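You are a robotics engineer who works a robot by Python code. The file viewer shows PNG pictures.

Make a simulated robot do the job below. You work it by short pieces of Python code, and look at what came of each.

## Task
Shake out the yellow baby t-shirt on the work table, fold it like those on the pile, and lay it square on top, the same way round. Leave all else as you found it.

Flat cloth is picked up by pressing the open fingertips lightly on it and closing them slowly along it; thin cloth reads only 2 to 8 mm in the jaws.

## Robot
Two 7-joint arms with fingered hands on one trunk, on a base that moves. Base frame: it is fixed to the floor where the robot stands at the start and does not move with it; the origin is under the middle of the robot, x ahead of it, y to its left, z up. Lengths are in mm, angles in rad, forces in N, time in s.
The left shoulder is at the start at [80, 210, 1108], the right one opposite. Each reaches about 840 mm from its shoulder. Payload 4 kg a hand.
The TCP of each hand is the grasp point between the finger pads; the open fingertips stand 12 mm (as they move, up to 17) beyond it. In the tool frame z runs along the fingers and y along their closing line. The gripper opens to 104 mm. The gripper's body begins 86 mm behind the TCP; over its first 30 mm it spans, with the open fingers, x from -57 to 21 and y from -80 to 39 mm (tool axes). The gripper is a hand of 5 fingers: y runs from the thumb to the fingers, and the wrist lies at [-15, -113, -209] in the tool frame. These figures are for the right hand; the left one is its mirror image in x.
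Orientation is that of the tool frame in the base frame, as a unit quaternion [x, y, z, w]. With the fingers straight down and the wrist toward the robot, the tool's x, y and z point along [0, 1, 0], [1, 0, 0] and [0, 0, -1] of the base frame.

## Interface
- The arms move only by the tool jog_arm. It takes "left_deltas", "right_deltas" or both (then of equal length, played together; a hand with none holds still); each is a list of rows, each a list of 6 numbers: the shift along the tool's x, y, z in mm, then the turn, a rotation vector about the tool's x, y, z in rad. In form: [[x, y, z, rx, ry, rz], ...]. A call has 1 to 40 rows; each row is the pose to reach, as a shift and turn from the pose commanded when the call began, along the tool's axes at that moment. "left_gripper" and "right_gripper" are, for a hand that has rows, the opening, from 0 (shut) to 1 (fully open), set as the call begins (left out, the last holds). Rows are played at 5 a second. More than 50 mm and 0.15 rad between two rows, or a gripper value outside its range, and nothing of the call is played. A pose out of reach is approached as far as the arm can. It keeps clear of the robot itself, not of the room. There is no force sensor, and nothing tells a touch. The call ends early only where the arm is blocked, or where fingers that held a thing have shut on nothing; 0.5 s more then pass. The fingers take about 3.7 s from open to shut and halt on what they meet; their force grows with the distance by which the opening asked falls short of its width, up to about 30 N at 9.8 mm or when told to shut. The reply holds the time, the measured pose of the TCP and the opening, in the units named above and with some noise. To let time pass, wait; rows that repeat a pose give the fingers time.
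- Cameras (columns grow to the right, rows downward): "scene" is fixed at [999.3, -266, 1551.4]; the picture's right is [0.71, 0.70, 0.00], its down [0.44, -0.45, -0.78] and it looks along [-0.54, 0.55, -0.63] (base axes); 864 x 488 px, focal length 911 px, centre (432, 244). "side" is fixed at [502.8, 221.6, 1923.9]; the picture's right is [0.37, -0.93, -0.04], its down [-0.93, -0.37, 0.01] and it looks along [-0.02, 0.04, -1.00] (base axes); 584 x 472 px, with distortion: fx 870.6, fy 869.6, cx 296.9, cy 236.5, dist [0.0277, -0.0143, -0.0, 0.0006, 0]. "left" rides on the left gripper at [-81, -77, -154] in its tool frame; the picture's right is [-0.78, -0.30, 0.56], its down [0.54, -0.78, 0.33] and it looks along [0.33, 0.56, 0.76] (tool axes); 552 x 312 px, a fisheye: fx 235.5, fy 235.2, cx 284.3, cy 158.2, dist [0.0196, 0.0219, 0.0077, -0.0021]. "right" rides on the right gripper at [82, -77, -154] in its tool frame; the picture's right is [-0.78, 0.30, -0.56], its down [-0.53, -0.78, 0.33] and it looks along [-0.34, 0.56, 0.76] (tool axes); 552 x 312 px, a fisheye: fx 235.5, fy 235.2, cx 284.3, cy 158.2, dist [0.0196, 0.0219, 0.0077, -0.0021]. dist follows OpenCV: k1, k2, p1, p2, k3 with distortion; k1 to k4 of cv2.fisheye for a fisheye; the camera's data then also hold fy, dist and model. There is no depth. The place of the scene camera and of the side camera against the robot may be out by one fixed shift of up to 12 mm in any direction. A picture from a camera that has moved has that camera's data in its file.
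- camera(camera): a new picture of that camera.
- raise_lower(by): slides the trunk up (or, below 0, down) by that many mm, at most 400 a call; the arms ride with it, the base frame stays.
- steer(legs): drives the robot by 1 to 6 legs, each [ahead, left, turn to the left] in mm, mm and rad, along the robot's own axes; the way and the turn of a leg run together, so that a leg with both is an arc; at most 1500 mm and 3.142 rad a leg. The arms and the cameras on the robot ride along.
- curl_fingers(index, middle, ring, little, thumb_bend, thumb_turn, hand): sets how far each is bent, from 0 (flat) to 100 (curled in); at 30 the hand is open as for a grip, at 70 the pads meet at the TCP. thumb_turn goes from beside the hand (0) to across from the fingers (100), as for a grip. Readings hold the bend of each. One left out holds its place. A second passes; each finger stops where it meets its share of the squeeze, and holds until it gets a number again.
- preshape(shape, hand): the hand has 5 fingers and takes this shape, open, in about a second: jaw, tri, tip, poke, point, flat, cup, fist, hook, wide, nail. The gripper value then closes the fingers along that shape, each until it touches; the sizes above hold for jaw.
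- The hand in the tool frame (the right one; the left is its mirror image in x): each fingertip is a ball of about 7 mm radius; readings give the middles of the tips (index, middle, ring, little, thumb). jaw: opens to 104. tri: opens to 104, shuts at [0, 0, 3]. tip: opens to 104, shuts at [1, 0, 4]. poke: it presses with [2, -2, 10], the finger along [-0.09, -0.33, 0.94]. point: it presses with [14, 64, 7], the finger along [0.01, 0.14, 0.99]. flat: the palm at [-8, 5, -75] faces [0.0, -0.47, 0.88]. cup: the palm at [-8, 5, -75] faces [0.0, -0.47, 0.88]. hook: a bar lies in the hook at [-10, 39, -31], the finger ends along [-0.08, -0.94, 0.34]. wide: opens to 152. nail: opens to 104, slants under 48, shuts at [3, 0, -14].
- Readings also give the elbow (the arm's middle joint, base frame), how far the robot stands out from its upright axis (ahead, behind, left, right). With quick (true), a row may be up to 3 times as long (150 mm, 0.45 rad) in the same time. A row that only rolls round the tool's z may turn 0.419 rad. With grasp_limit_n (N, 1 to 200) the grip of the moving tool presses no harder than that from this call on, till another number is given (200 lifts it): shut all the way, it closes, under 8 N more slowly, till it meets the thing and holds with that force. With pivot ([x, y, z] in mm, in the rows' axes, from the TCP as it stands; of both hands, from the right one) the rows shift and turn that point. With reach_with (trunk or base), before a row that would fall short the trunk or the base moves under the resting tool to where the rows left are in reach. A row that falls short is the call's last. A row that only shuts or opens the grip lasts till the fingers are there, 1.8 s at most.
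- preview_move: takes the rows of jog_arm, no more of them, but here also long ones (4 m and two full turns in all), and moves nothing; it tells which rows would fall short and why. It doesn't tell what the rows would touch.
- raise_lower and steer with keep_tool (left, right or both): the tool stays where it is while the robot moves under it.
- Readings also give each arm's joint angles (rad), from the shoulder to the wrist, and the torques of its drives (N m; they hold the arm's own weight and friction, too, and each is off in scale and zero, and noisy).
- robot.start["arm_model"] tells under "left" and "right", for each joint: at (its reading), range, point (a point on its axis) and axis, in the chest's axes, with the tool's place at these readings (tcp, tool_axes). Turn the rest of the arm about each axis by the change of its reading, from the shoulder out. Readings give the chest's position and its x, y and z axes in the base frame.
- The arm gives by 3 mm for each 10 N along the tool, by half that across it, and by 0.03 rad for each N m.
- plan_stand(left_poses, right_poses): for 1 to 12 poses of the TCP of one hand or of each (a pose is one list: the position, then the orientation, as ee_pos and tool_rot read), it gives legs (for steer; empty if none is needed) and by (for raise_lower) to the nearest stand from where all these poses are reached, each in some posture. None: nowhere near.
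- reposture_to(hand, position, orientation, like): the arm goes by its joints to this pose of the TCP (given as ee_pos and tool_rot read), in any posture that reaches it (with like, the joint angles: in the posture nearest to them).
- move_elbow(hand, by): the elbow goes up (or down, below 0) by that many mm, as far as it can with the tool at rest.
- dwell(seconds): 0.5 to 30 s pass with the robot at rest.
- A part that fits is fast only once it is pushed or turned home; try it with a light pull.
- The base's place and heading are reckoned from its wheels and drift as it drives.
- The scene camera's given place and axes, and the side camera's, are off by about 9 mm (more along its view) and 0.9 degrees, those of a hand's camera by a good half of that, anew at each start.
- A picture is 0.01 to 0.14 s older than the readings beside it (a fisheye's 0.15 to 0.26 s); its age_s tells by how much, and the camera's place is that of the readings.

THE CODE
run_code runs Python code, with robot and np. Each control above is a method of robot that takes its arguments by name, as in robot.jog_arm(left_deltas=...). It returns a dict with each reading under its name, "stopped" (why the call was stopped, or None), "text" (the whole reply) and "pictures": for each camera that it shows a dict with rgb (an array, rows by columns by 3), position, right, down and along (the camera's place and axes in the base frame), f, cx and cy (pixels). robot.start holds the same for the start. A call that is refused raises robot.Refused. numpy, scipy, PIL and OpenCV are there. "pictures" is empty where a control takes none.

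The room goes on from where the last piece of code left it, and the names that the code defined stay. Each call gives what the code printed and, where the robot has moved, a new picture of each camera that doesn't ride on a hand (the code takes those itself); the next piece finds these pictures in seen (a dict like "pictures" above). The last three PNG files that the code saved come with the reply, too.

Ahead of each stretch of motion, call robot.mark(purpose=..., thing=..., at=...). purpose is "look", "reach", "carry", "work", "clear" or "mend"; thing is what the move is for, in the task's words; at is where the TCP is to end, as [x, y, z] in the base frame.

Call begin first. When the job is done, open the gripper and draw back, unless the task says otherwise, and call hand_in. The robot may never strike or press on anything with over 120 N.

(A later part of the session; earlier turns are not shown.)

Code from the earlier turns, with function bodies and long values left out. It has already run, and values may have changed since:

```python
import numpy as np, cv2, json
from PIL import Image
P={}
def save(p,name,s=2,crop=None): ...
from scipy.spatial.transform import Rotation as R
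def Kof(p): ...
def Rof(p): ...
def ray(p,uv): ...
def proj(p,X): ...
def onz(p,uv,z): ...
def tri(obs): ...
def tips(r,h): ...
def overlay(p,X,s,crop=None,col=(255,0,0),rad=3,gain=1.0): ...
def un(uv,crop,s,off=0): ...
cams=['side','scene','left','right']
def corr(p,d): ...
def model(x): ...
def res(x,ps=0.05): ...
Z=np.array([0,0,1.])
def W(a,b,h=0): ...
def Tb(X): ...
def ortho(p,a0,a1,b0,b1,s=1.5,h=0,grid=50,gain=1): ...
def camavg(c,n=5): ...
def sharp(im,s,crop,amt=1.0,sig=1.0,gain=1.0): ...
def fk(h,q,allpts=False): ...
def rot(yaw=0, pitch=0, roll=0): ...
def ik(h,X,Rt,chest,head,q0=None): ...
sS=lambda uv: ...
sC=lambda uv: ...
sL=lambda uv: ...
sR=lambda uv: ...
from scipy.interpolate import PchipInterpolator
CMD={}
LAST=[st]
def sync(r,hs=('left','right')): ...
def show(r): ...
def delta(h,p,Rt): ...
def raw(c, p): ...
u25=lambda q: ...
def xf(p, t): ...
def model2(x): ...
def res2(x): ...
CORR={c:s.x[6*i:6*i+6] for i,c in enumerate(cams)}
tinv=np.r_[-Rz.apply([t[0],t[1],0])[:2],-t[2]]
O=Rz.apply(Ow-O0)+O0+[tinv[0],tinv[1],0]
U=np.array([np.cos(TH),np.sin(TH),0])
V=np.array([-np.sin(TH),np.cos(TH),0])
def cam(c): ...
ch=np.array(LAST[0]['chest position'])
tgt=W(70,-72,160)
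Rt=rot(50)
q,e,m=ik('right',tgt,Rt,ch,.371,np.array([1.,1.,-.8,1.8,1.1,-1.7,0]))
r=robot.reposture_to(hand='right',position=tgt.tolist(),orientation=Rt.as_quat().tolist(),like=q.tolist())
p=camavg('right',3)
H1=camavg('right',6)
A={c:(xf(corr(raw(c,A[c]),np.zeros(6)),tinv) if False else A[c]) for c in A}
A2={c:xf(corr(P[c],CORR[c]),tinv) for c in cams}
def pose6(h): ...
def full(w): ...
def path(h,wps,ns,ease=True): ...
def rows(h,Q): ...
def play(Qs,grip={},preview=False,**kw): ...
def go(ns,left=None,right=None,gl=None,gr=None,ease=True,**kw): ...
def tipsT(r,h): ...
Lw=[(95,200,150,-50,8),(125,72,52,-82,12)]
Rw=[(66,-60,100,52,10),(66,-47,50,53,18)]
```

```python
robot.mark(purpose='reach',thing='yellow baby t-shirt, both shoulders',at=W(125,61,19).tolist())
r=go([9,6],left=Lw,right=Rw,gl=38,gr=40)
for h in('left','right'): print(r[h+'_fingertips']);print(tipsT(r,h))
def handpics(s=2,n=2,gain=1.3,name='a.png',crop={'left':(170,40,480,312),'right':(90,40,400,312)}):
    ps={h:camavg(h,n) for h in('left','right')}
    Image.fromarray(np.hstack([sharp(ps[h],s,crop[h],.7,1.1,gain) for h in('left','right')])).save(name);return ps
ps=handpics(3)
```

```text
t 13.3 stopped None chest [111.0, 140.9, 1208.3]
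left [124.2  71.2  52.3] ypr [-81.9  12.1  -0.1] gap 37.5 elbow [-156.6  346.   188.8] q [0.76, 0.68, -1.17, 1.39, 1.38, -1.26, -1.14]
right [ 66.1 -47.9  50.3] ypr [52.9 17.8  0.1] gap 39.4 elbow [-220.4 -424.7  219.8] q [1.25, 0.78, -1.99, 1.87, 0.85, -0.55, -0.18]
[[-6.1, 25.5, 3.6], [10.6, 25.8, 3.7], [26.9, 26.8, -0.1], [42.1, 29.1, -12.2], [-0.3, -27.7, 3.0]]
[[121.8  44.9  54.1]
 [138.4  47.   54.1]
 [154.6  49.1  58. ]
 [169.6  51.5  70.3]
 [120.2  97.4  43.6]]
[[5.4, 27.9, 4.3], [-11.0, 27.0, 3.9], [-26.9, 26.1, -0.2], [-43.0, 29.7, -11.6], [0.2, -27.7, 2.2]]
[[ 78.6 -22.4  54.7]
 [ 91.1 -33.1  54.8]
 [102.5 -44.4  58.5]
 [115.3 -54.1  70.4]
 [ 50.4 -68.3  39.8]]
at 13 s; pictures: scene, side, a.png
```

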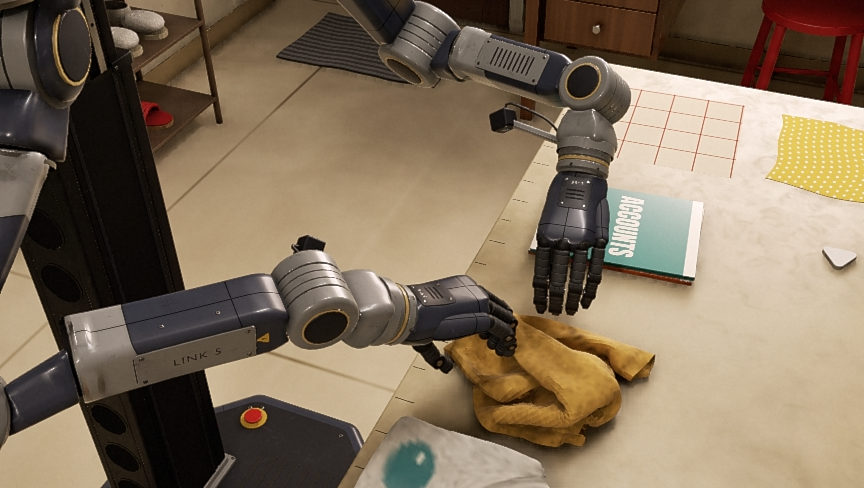

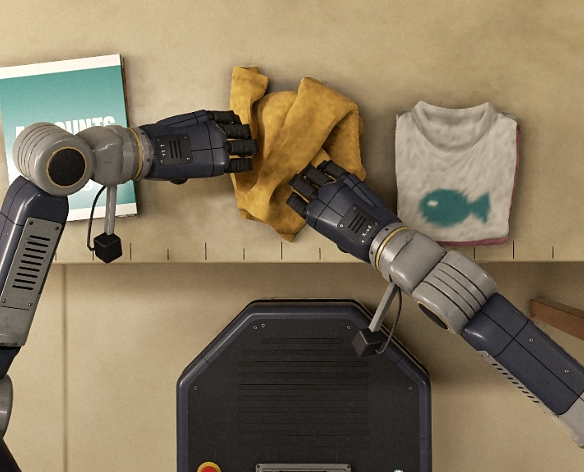

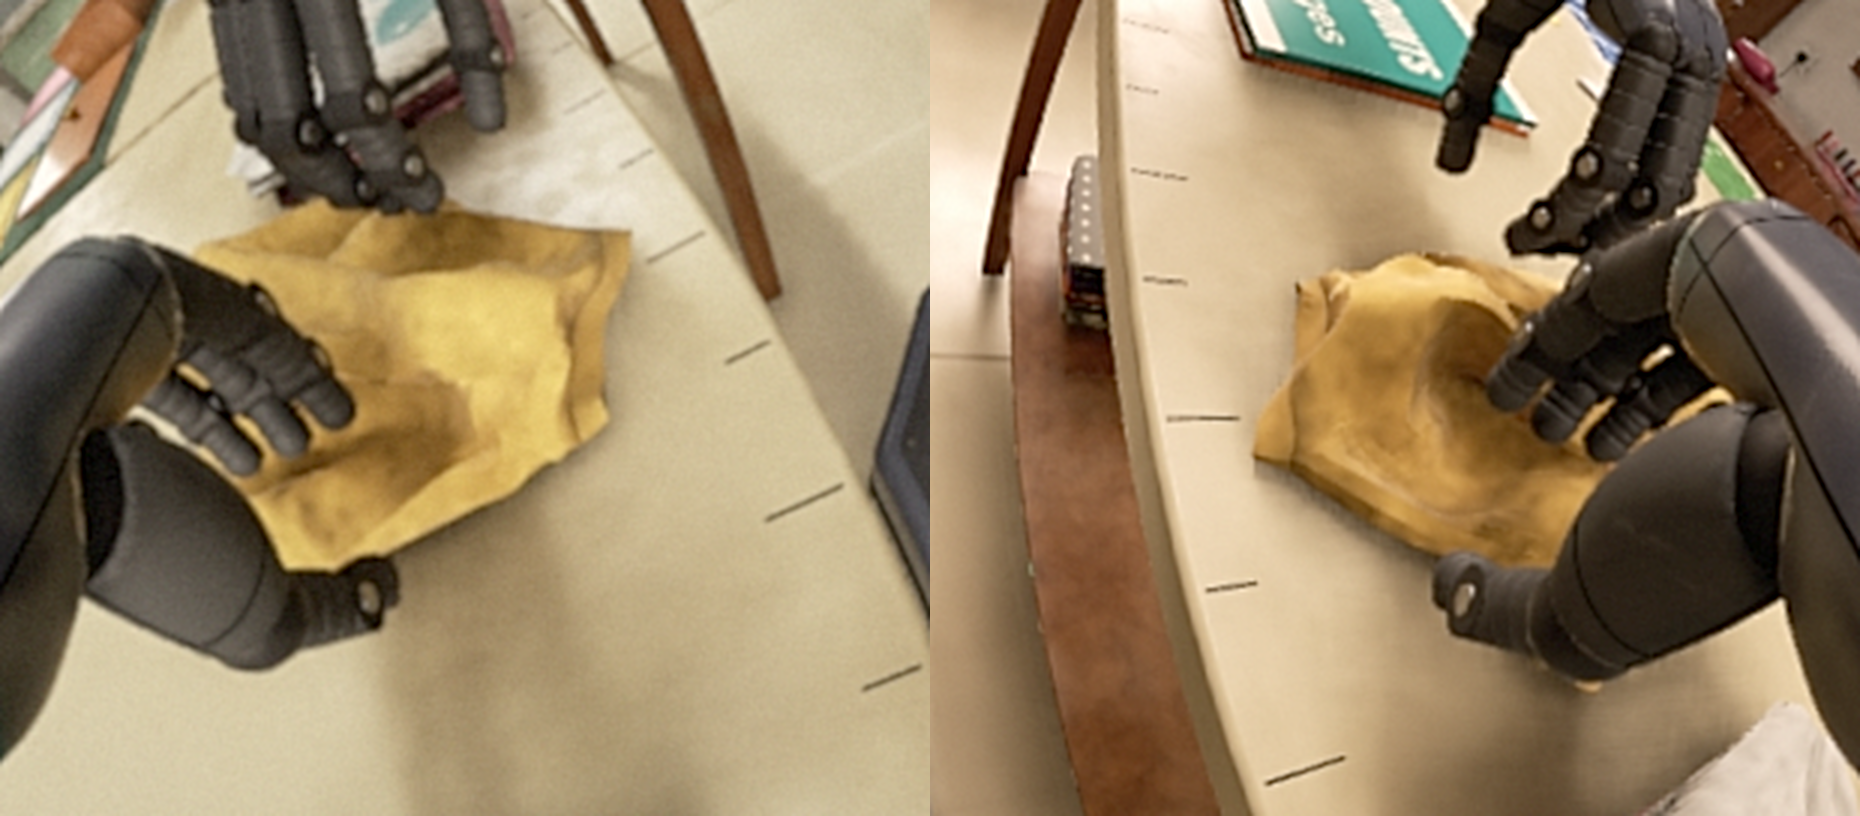

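```python
r=go([4],left=[(125,61,16.5,-82,12)],right=[(72,-39,18.5,53,18)])
for h in('left','right'): print(tipsT(r,h)[[0,1,4]],r[h+'_joint torques'])
ps=handpics(3,name='b.png')
r=go([7,2],left=[(125,59,12.5,-82,12)]*2,right=[(73.5,-37,13,53,18)]*2,gl=0,gr=0,ease=False)
for h in('left','right'): print(tipsT(r,h)[[0,1,4]],r[h+'_bend'],r[h+'_joint torques'])
ps=handpics(3)
```

```text
t 14.5 stopped None chest [110.7, 140.7, 1208.3]
left [123.7  60.1  17.2] ypr [-81.8  12.1  -0.2] gap 37.5 elbow [-160.3  333.5  179.8] q [0.73, 0.63, -1.18, 1.31, 1.36, -1.2, -1.22]
right [ 71.8 -39.9  19.6] ypr [52.9 17.8  0.1] gap 39.4 elbow [-215.2 -413.9  211.8] q [1.21, 0.74, -2.01, 1.76, 0.84, -0.48, -0.21]
[[121.3  33.8  19. ]
 [137.8  35.8  19. ]
 [119.6  86.2   8.5]] [0.5, 12.53, 2.56, 4.71, 0.63, 0.42, 0.03]
[[ 84.3 -14.3  24. ]
 [ 96.8 -25.   24.1]
 [ 56.1 -60.2   9.1]] [-1.34, 5.94, 4.83, 2.74, 0.03, 0.94, 0.06]
t 19.0 stopped None chest [110.5, 140.6, 1208.3]
left [123.5  58.6  14.3] ypr [-81.9  12.1   0. ] gap 0.0 elbow [-160.7  332.6  178.8] q [0.72, 0.62, -1.18, 1.3, 1.36, -1.19, -1.22]
right [ 73.8 -36.9  13.6] ypr [53.  17.8 -0.1] gap 0.0 elbow [-213.2 -411.5  208.8] q [1.19, 0.73, -2.01, 1.74, 0.83, -0.47, -0.22]
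[[117.9  54.3  11.2]
 [137.   56.5  11.5]
 [125.7  63.8  10. ]] [69.0, 71.0, 72.0, 72.0, 70.0, 100.0] [-0.21, 12.24, 2.02, 3.64, 0.39, 0.32, 0.03]
[[ 68.5 -32.1  10.8]
 [ 85.  -40.7   9.7]
 [ 71.9 -40.6   8.9]] [71.0, 71.0, 72.0, 72.0, 71.0, 100.0] [-1.01, 5.8, 5.52, 3.16, 0.03, 0.93, 0.1]
at 20 s; pictures: scene, side, b.png, a.png
```

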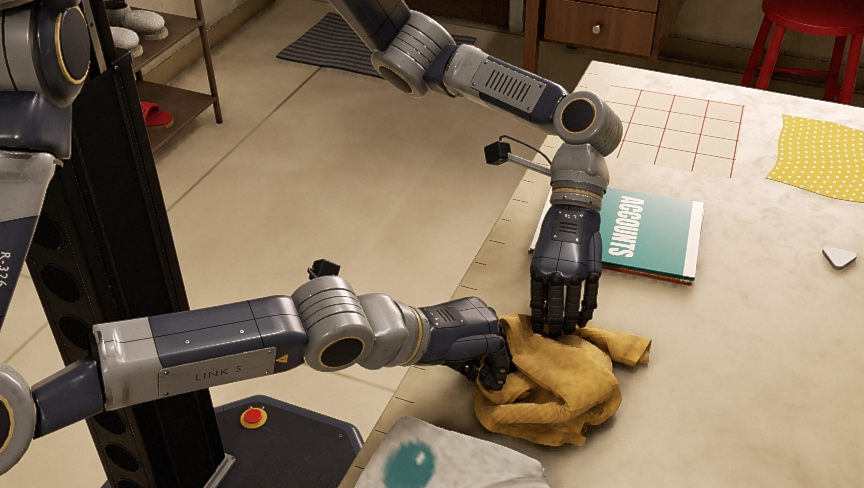

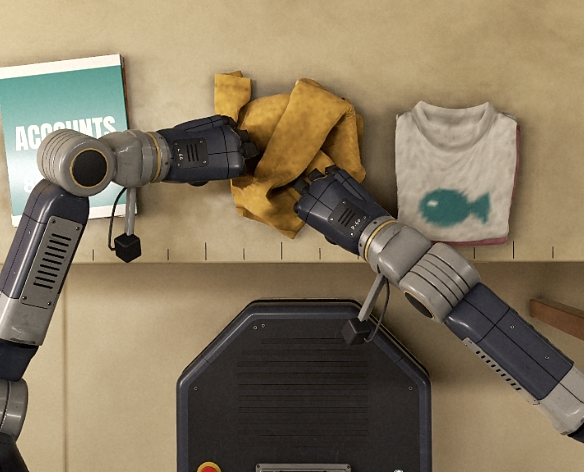

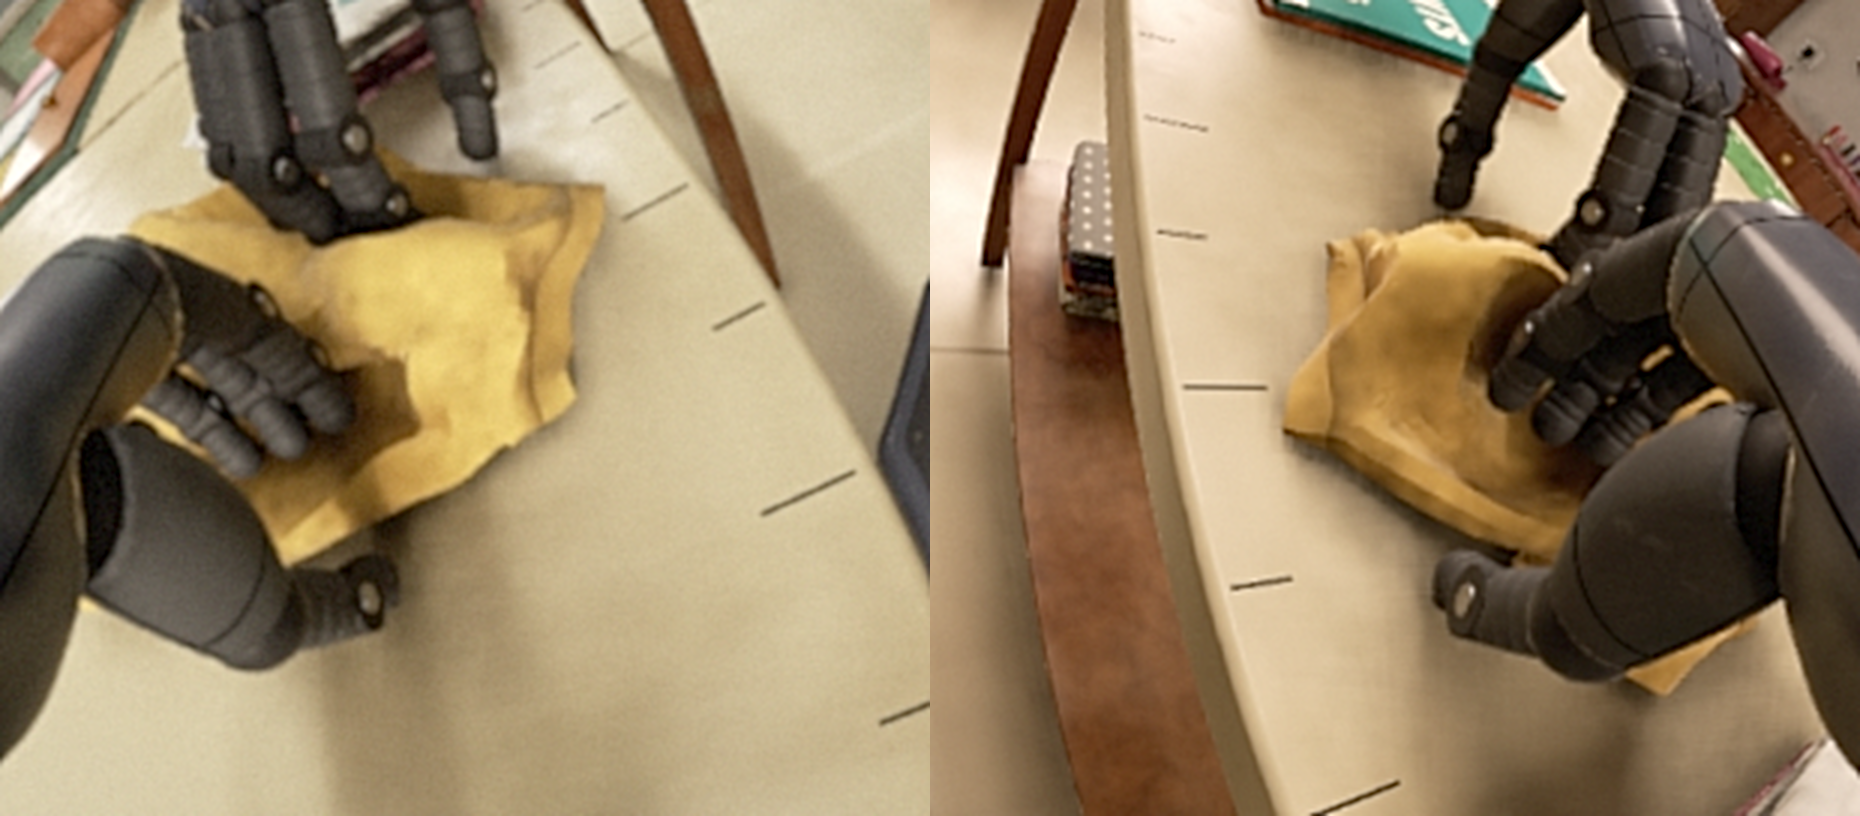

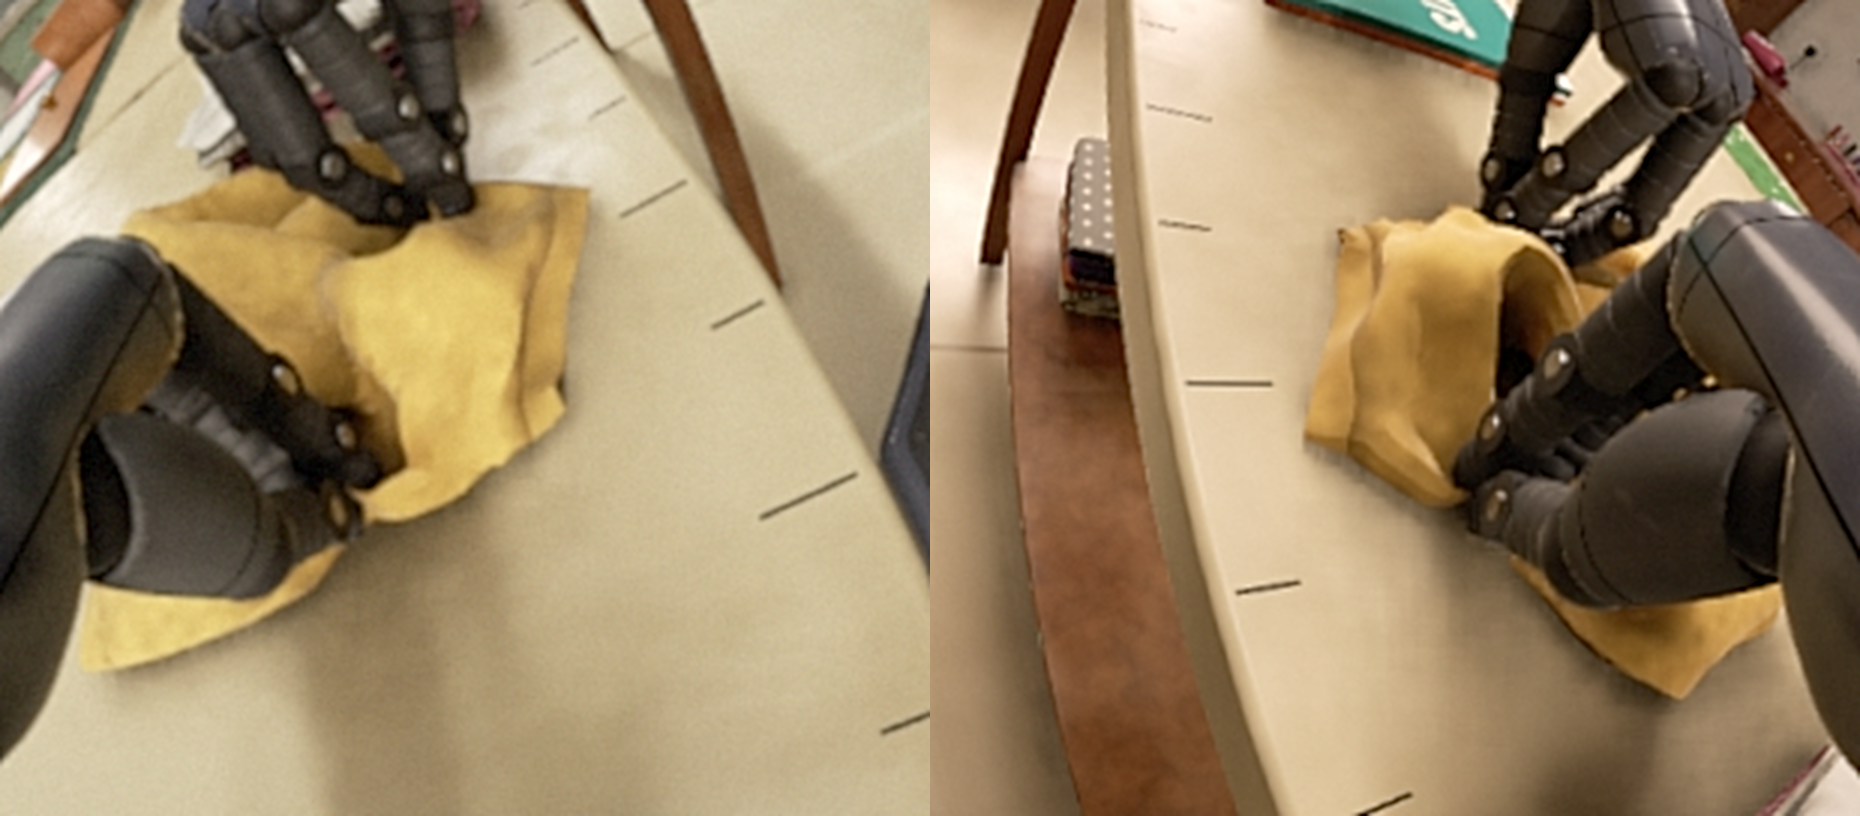

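```python
robot.mark(purpose='work',thing='yellow baby t-shirt, lift it to shake it out',at=W(150,115,160).tolist())
r=go([4,6],left=[(125,72,60,-74,12),(150,115,160,-45,12)],right=[(85,-38,60,50,17),(140,-42,160,38,12)])
for h in('left','right'): print(tipsT(r,h)[[0,1,4]],r[h+'_bend'])
ps=handpics(3,crop={'left':(200,0,530,312),'right':(40,0,370,312)})
```

```text
t 23.6 stopped None chest [111.1, 141.2, 1208.7]
left [149.1 114.1 160.7] ypr [-45.3  12.1  -0.1] gap 0.0 elbow [-176.8  360.2  187.8] q [0.9, 0.68, -1.1, 1.83, 0.95, -1.24, -0.31]
right [139.5 -42.1 159.6] ypr [38.2 12.  -0. ] gap 0.0 elbow [-127.5 -381.3  224.8] q [0.77, 0.84, -1.38, 1.9, 0.67, -1.1, 0.28]
[[147.1 107.3 157.6]
 [163.6 119.5 156.3]
 [151.2 117.8 158. ]] [70.0, 70.0, 72.0, 72.0, 70.0, 100.0]
[[136.2 -35.8 155.8]
 [149.1 -49.  155.3]
 [136.3 -45.5 155.4]] [71.0, 71.0, 72.0, 72.0, 71.0, 100.0]
at 25 s; pictures: scene, side, a.png
```

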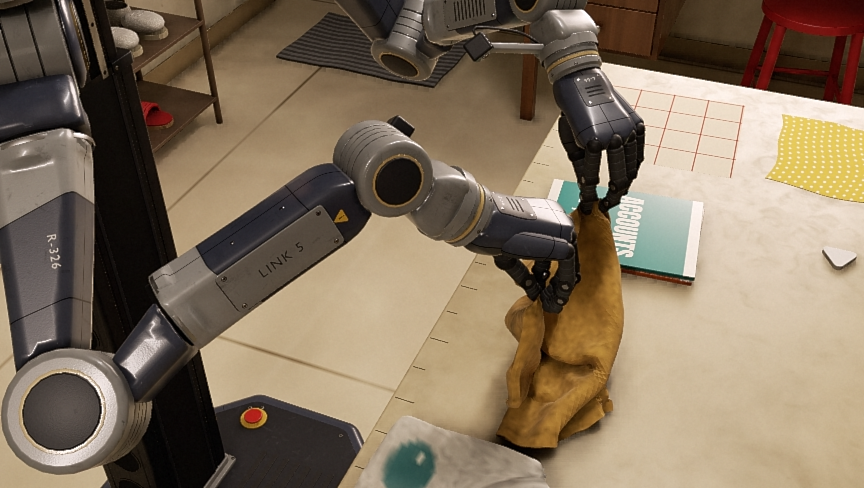

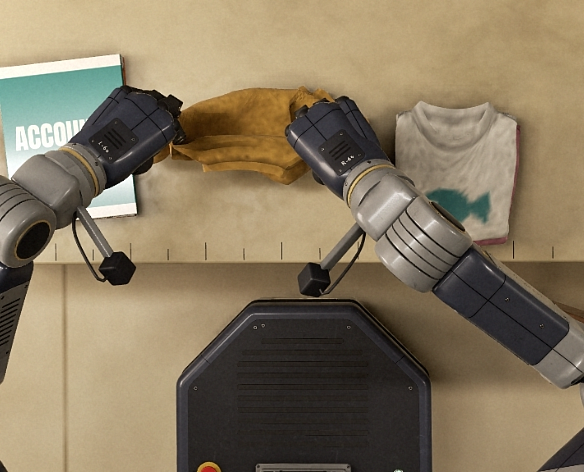

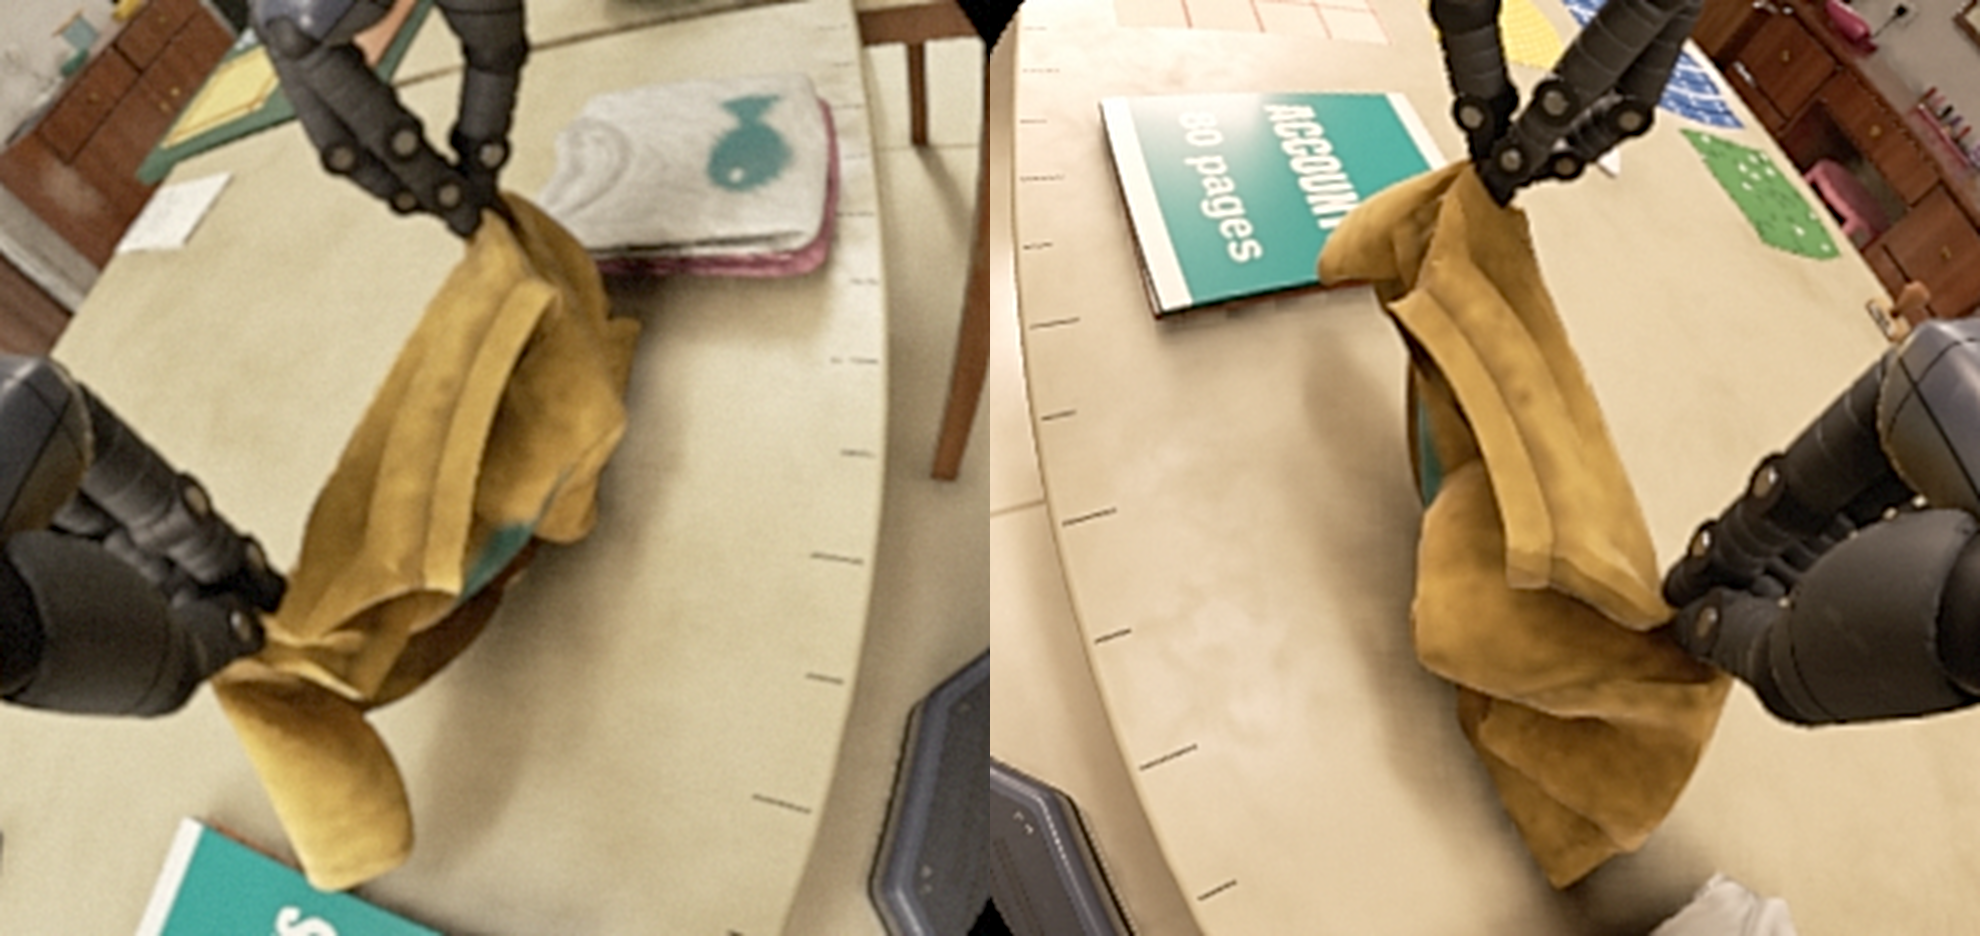

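```python
robot.mark(purpose='work',thing='yellow baby t-shirt, lift it to shake it out',at=W(200,135,400).tolist())
r=go([9],left=[(200,137,400,-30,25)],right=[(195,-45,400,30,25)])
ps=handpics(3,crop={'left':(200,0,530,312),'right':(40,0,370,312)})
```

```text
t 27.3 stopped None chest [111.5, 141.6, 1207.7]
left [198.3 135.1 402.4] ypr [-30.   25.2  -0.4] gap 0.0 elbow [-72.9 396.2 308.8] q [0.7, 1.22, -0.71, 1.83, 1.04, -1.4, 0.2]
right [194.7 -43.9 401. ] ypr [30.1 24.9  0.3] gap 0.0 elbow [ -31.6 -374.4  349.8] q [0.54, 1.35, -0.9, 1.83, 0.91, -1.34, 0.51]
at 28 s; pictures: scene, side, a.png
```

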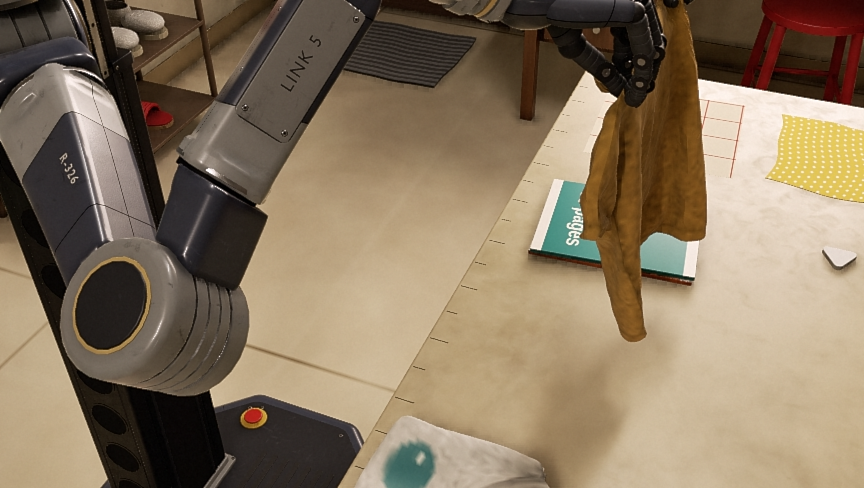

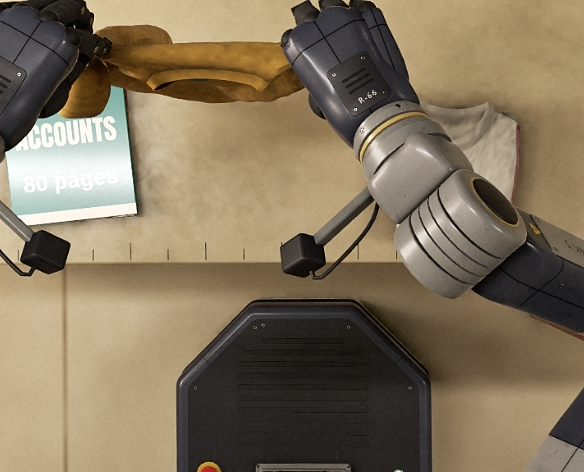

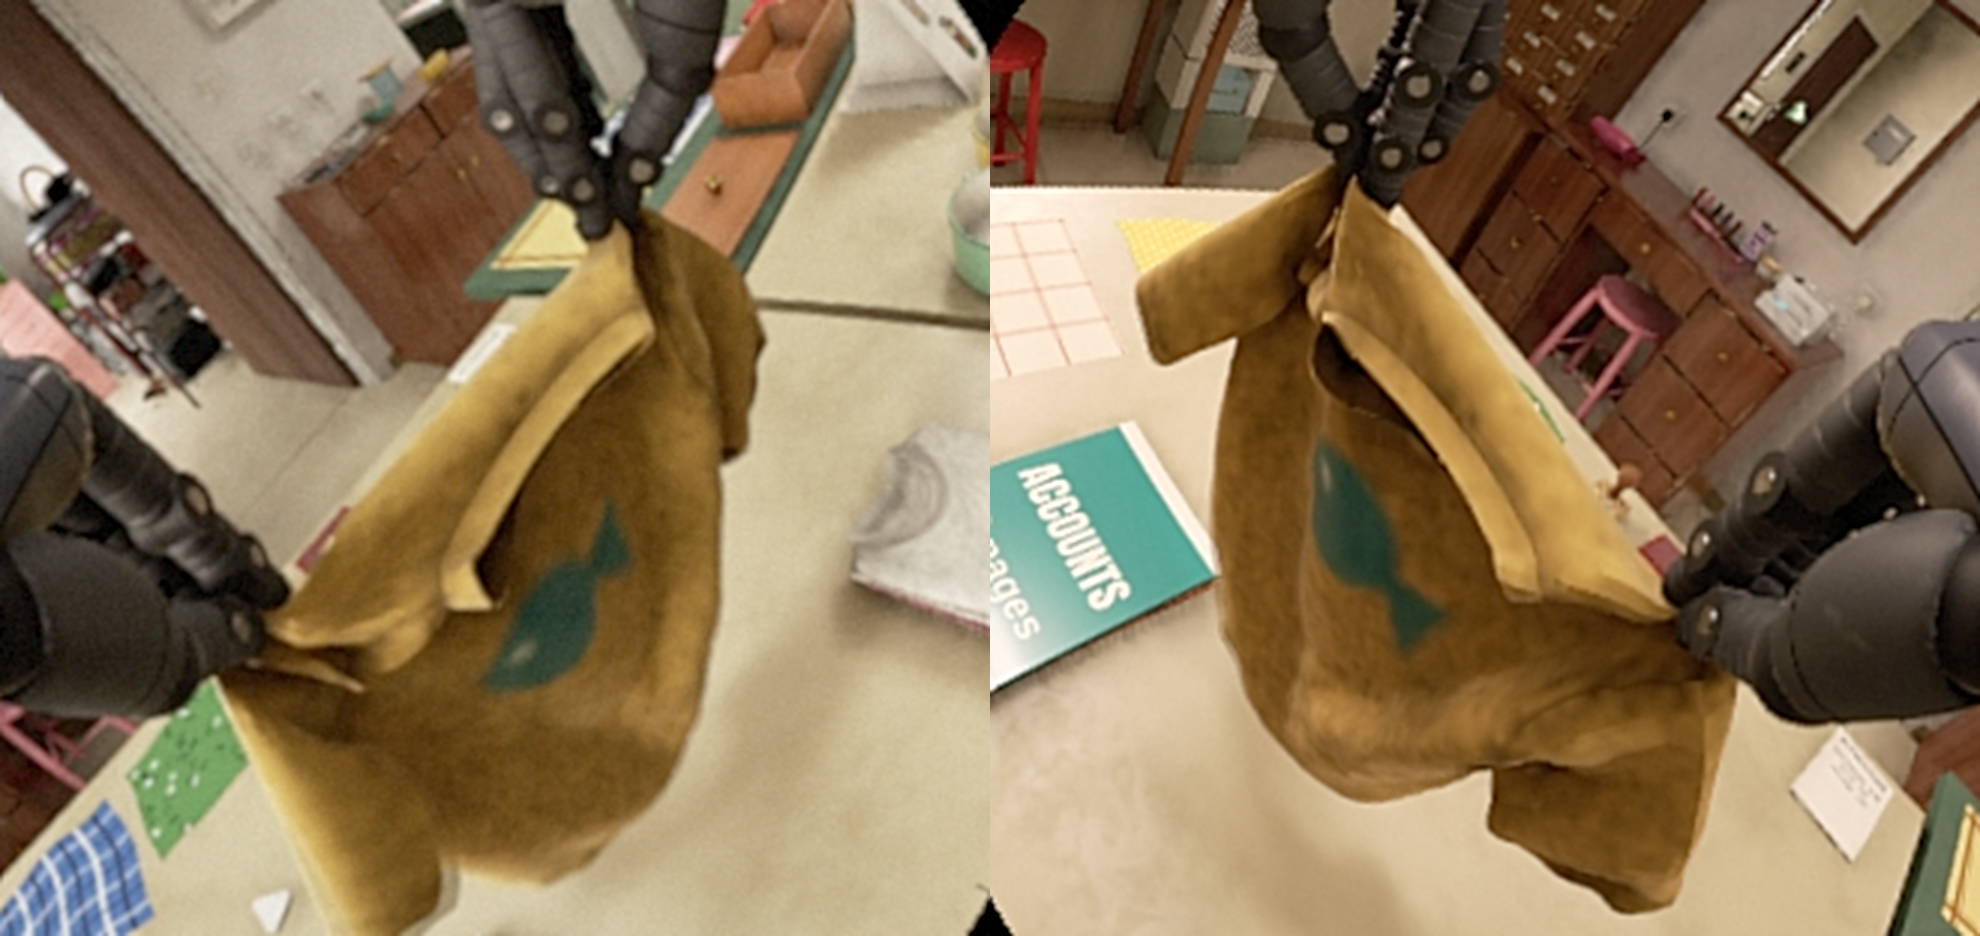

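```python
Cn=cam('scene')
def ona(p,uv,a):
    d=ray(p,uv);t=(a-Tb(p['position'])[0])/(d@U);return Tb(p['position']+d*t[:,None])
print(ona(Cn,[(632,340),(700,239),(585,238)],200))
l0,r0=pose6('left'),pose6('right')
off=[(5,0,35,0,4),(10,0,70,0,8),(35,0,-25,0,-8),(35,0,-25,0,-8),(10,0,75,0,8),(10,0,75,0,8),(45,0,-25,0,-8),(45,0,-25,0,-8),(20,0,75,0,8),(20,0,75,0,8),(55,0,-20,0,-8),(55,0,-20,0,-8),(60,0,0,0,0)]
QL=np.array([l0+full(o) for o in off]);QR=np.array([r0+full(o) for o in off])
robot.mark(purpose='work',thing='yellow baby t-shirt, shake it out',at=W(*QL[-1][:3]).tolist())
r=play({'left':QL,'right':QR},quick=True)
ps=handpics(3,crop={'left':(200,0,530,312),'right':(40,0,370,312)})
```

```text
[[  200.    318.4  -226. ]
 [  200.   1912.9 -1216.4]
 [  200.   -153.3   323.5]]
t 32.4 stopped None chest [111.4, 141.5, 1209.2]
left [258.6 134.8 402.3] ypr [-30.1  25.2   0. ] gap 0.0 elbow [-53.9 381.4 322.8] q [0.62, 1.26, -0.73, 1.59, 1.03, -1.29, 0.09]
right [254.4 -43.8 400.7] ypr [30.1 24.8  0. ] gap 0.0 elbow [ -20.1 -358.4  356.8] q [0.47, 1.37, -0.9, 1.6, 0.92, -1.23, 0.38]
at 34 s; pictures: scene, side, a.png
```

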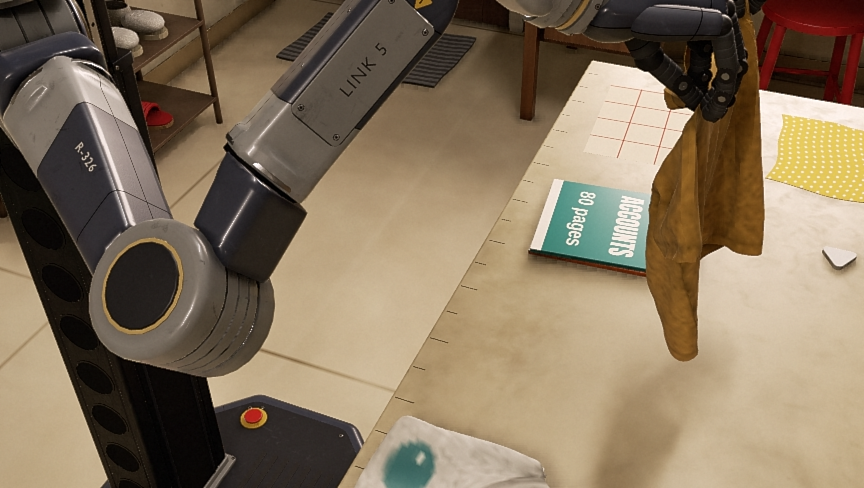

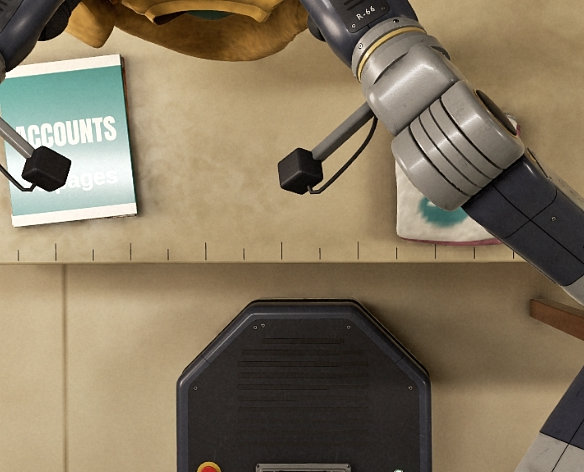

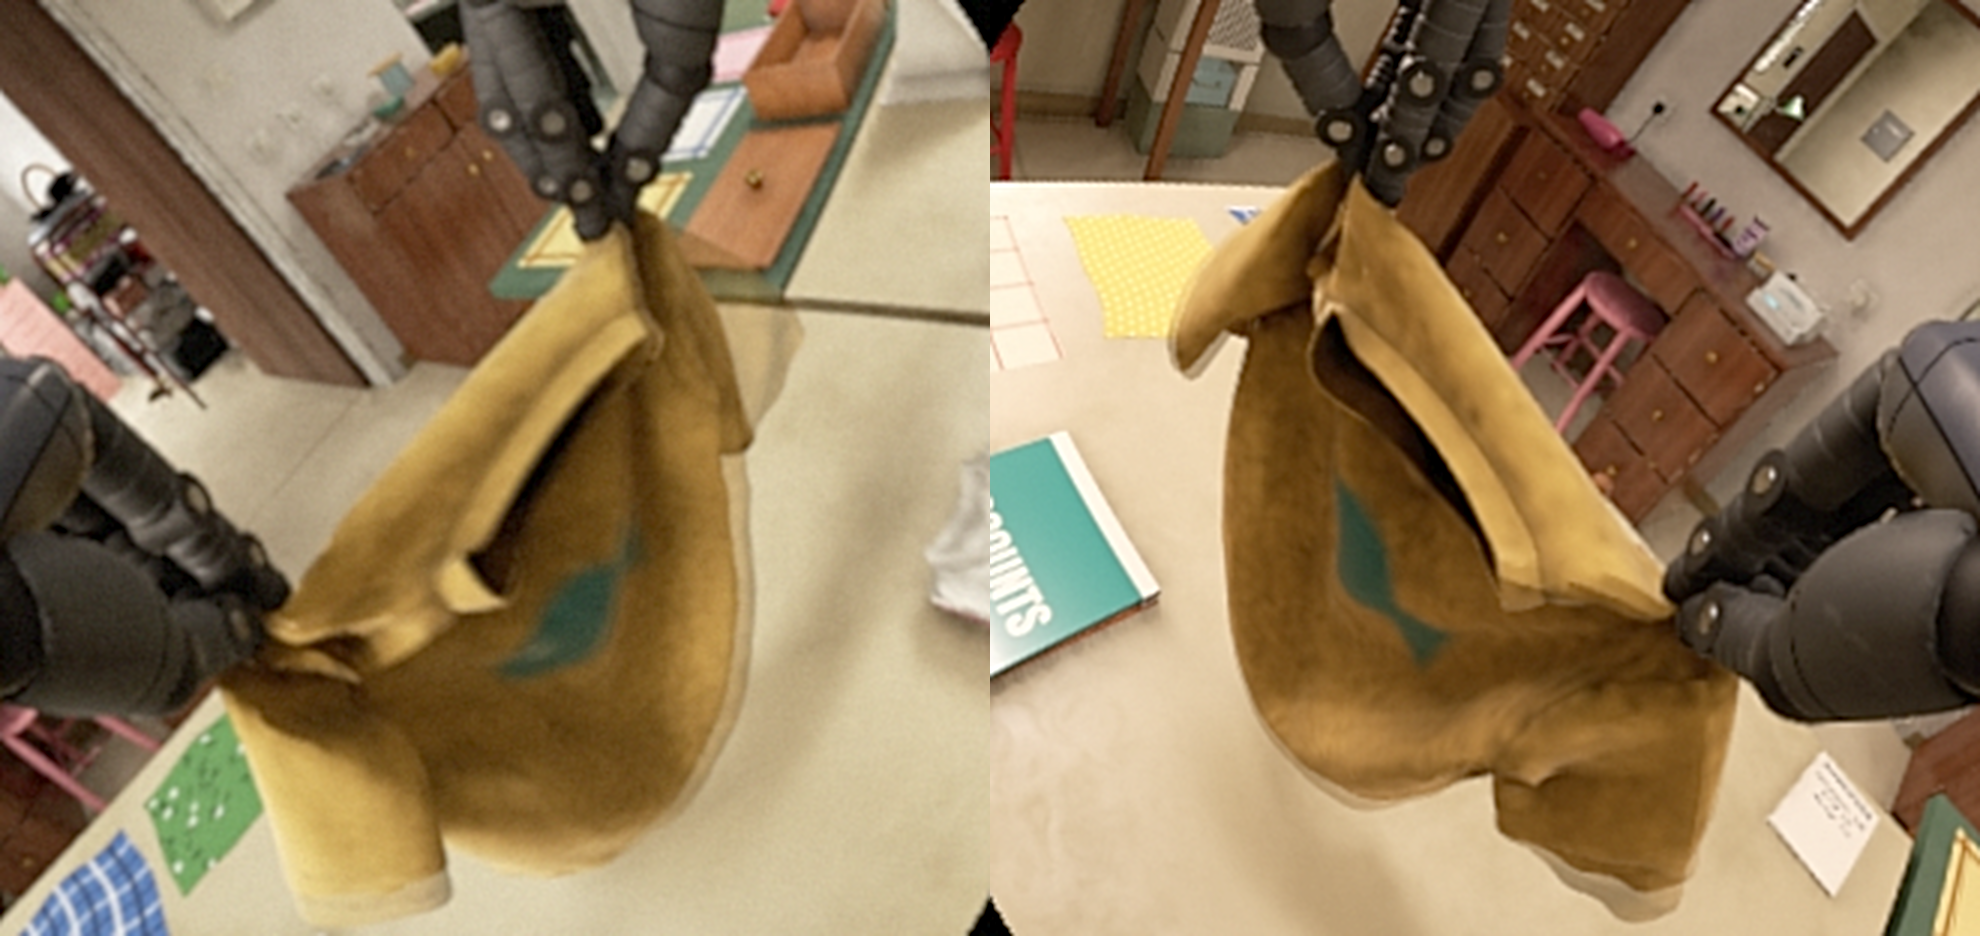

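```python
Q={c:camavg(c,2) for c in cams}
def frontal(p,a,b0,b1,h0,h1,s=1.5,gain=1.4):
    bs=np.arange(b1,b0,-1/s);hs=np.arange(h1,h0,-1/s);Bm,Hm=np.meshgrid(bs,hs)
    X=O+a*U+Bm.reshape(-1,1)*V+Hm.reshape(-1,1)*Z
    uv=proj(p,X).astype(np.float32).reshape(Bm.shape+(2,))
    im=cv2.remap(p['rgb'],uv[...,0],uv[...,1],cv2.INTER_CUBIC);im=(255*(im/255.)**(1/gain)).astype(np.uint8)
    for h in range(h0//50*50,h1,50): cv2.putText(im,str(h),(2,int((h1-h)*s)),0,.45,(0,0,255),1)
    for b in range(b0//50*50,b1,50): cv2.putText(im,str(b),(int((b1-b)*s)-12,12),0,.45,(0,0,255),1)
    return im
Image.fromarray(np.hstack([overlay(Q['left'],None,3,(200,0,530,312),gain=1.5),overlay(Q['right'],None,3,(40,0,370,312),gain=1.5)])).save('a.png')
Image.fromarray(np.hstack([frontal(Q[c],255,-220,300,0,460) for c in('left','right')])).save('b.png')
Image.fromarray(sharp(Q['scene'],3,(600,0,820,400),.5,1,1.5)).save('c.png')
```

```text
at 35 s; pictures: a.png, b.png, c.png
```

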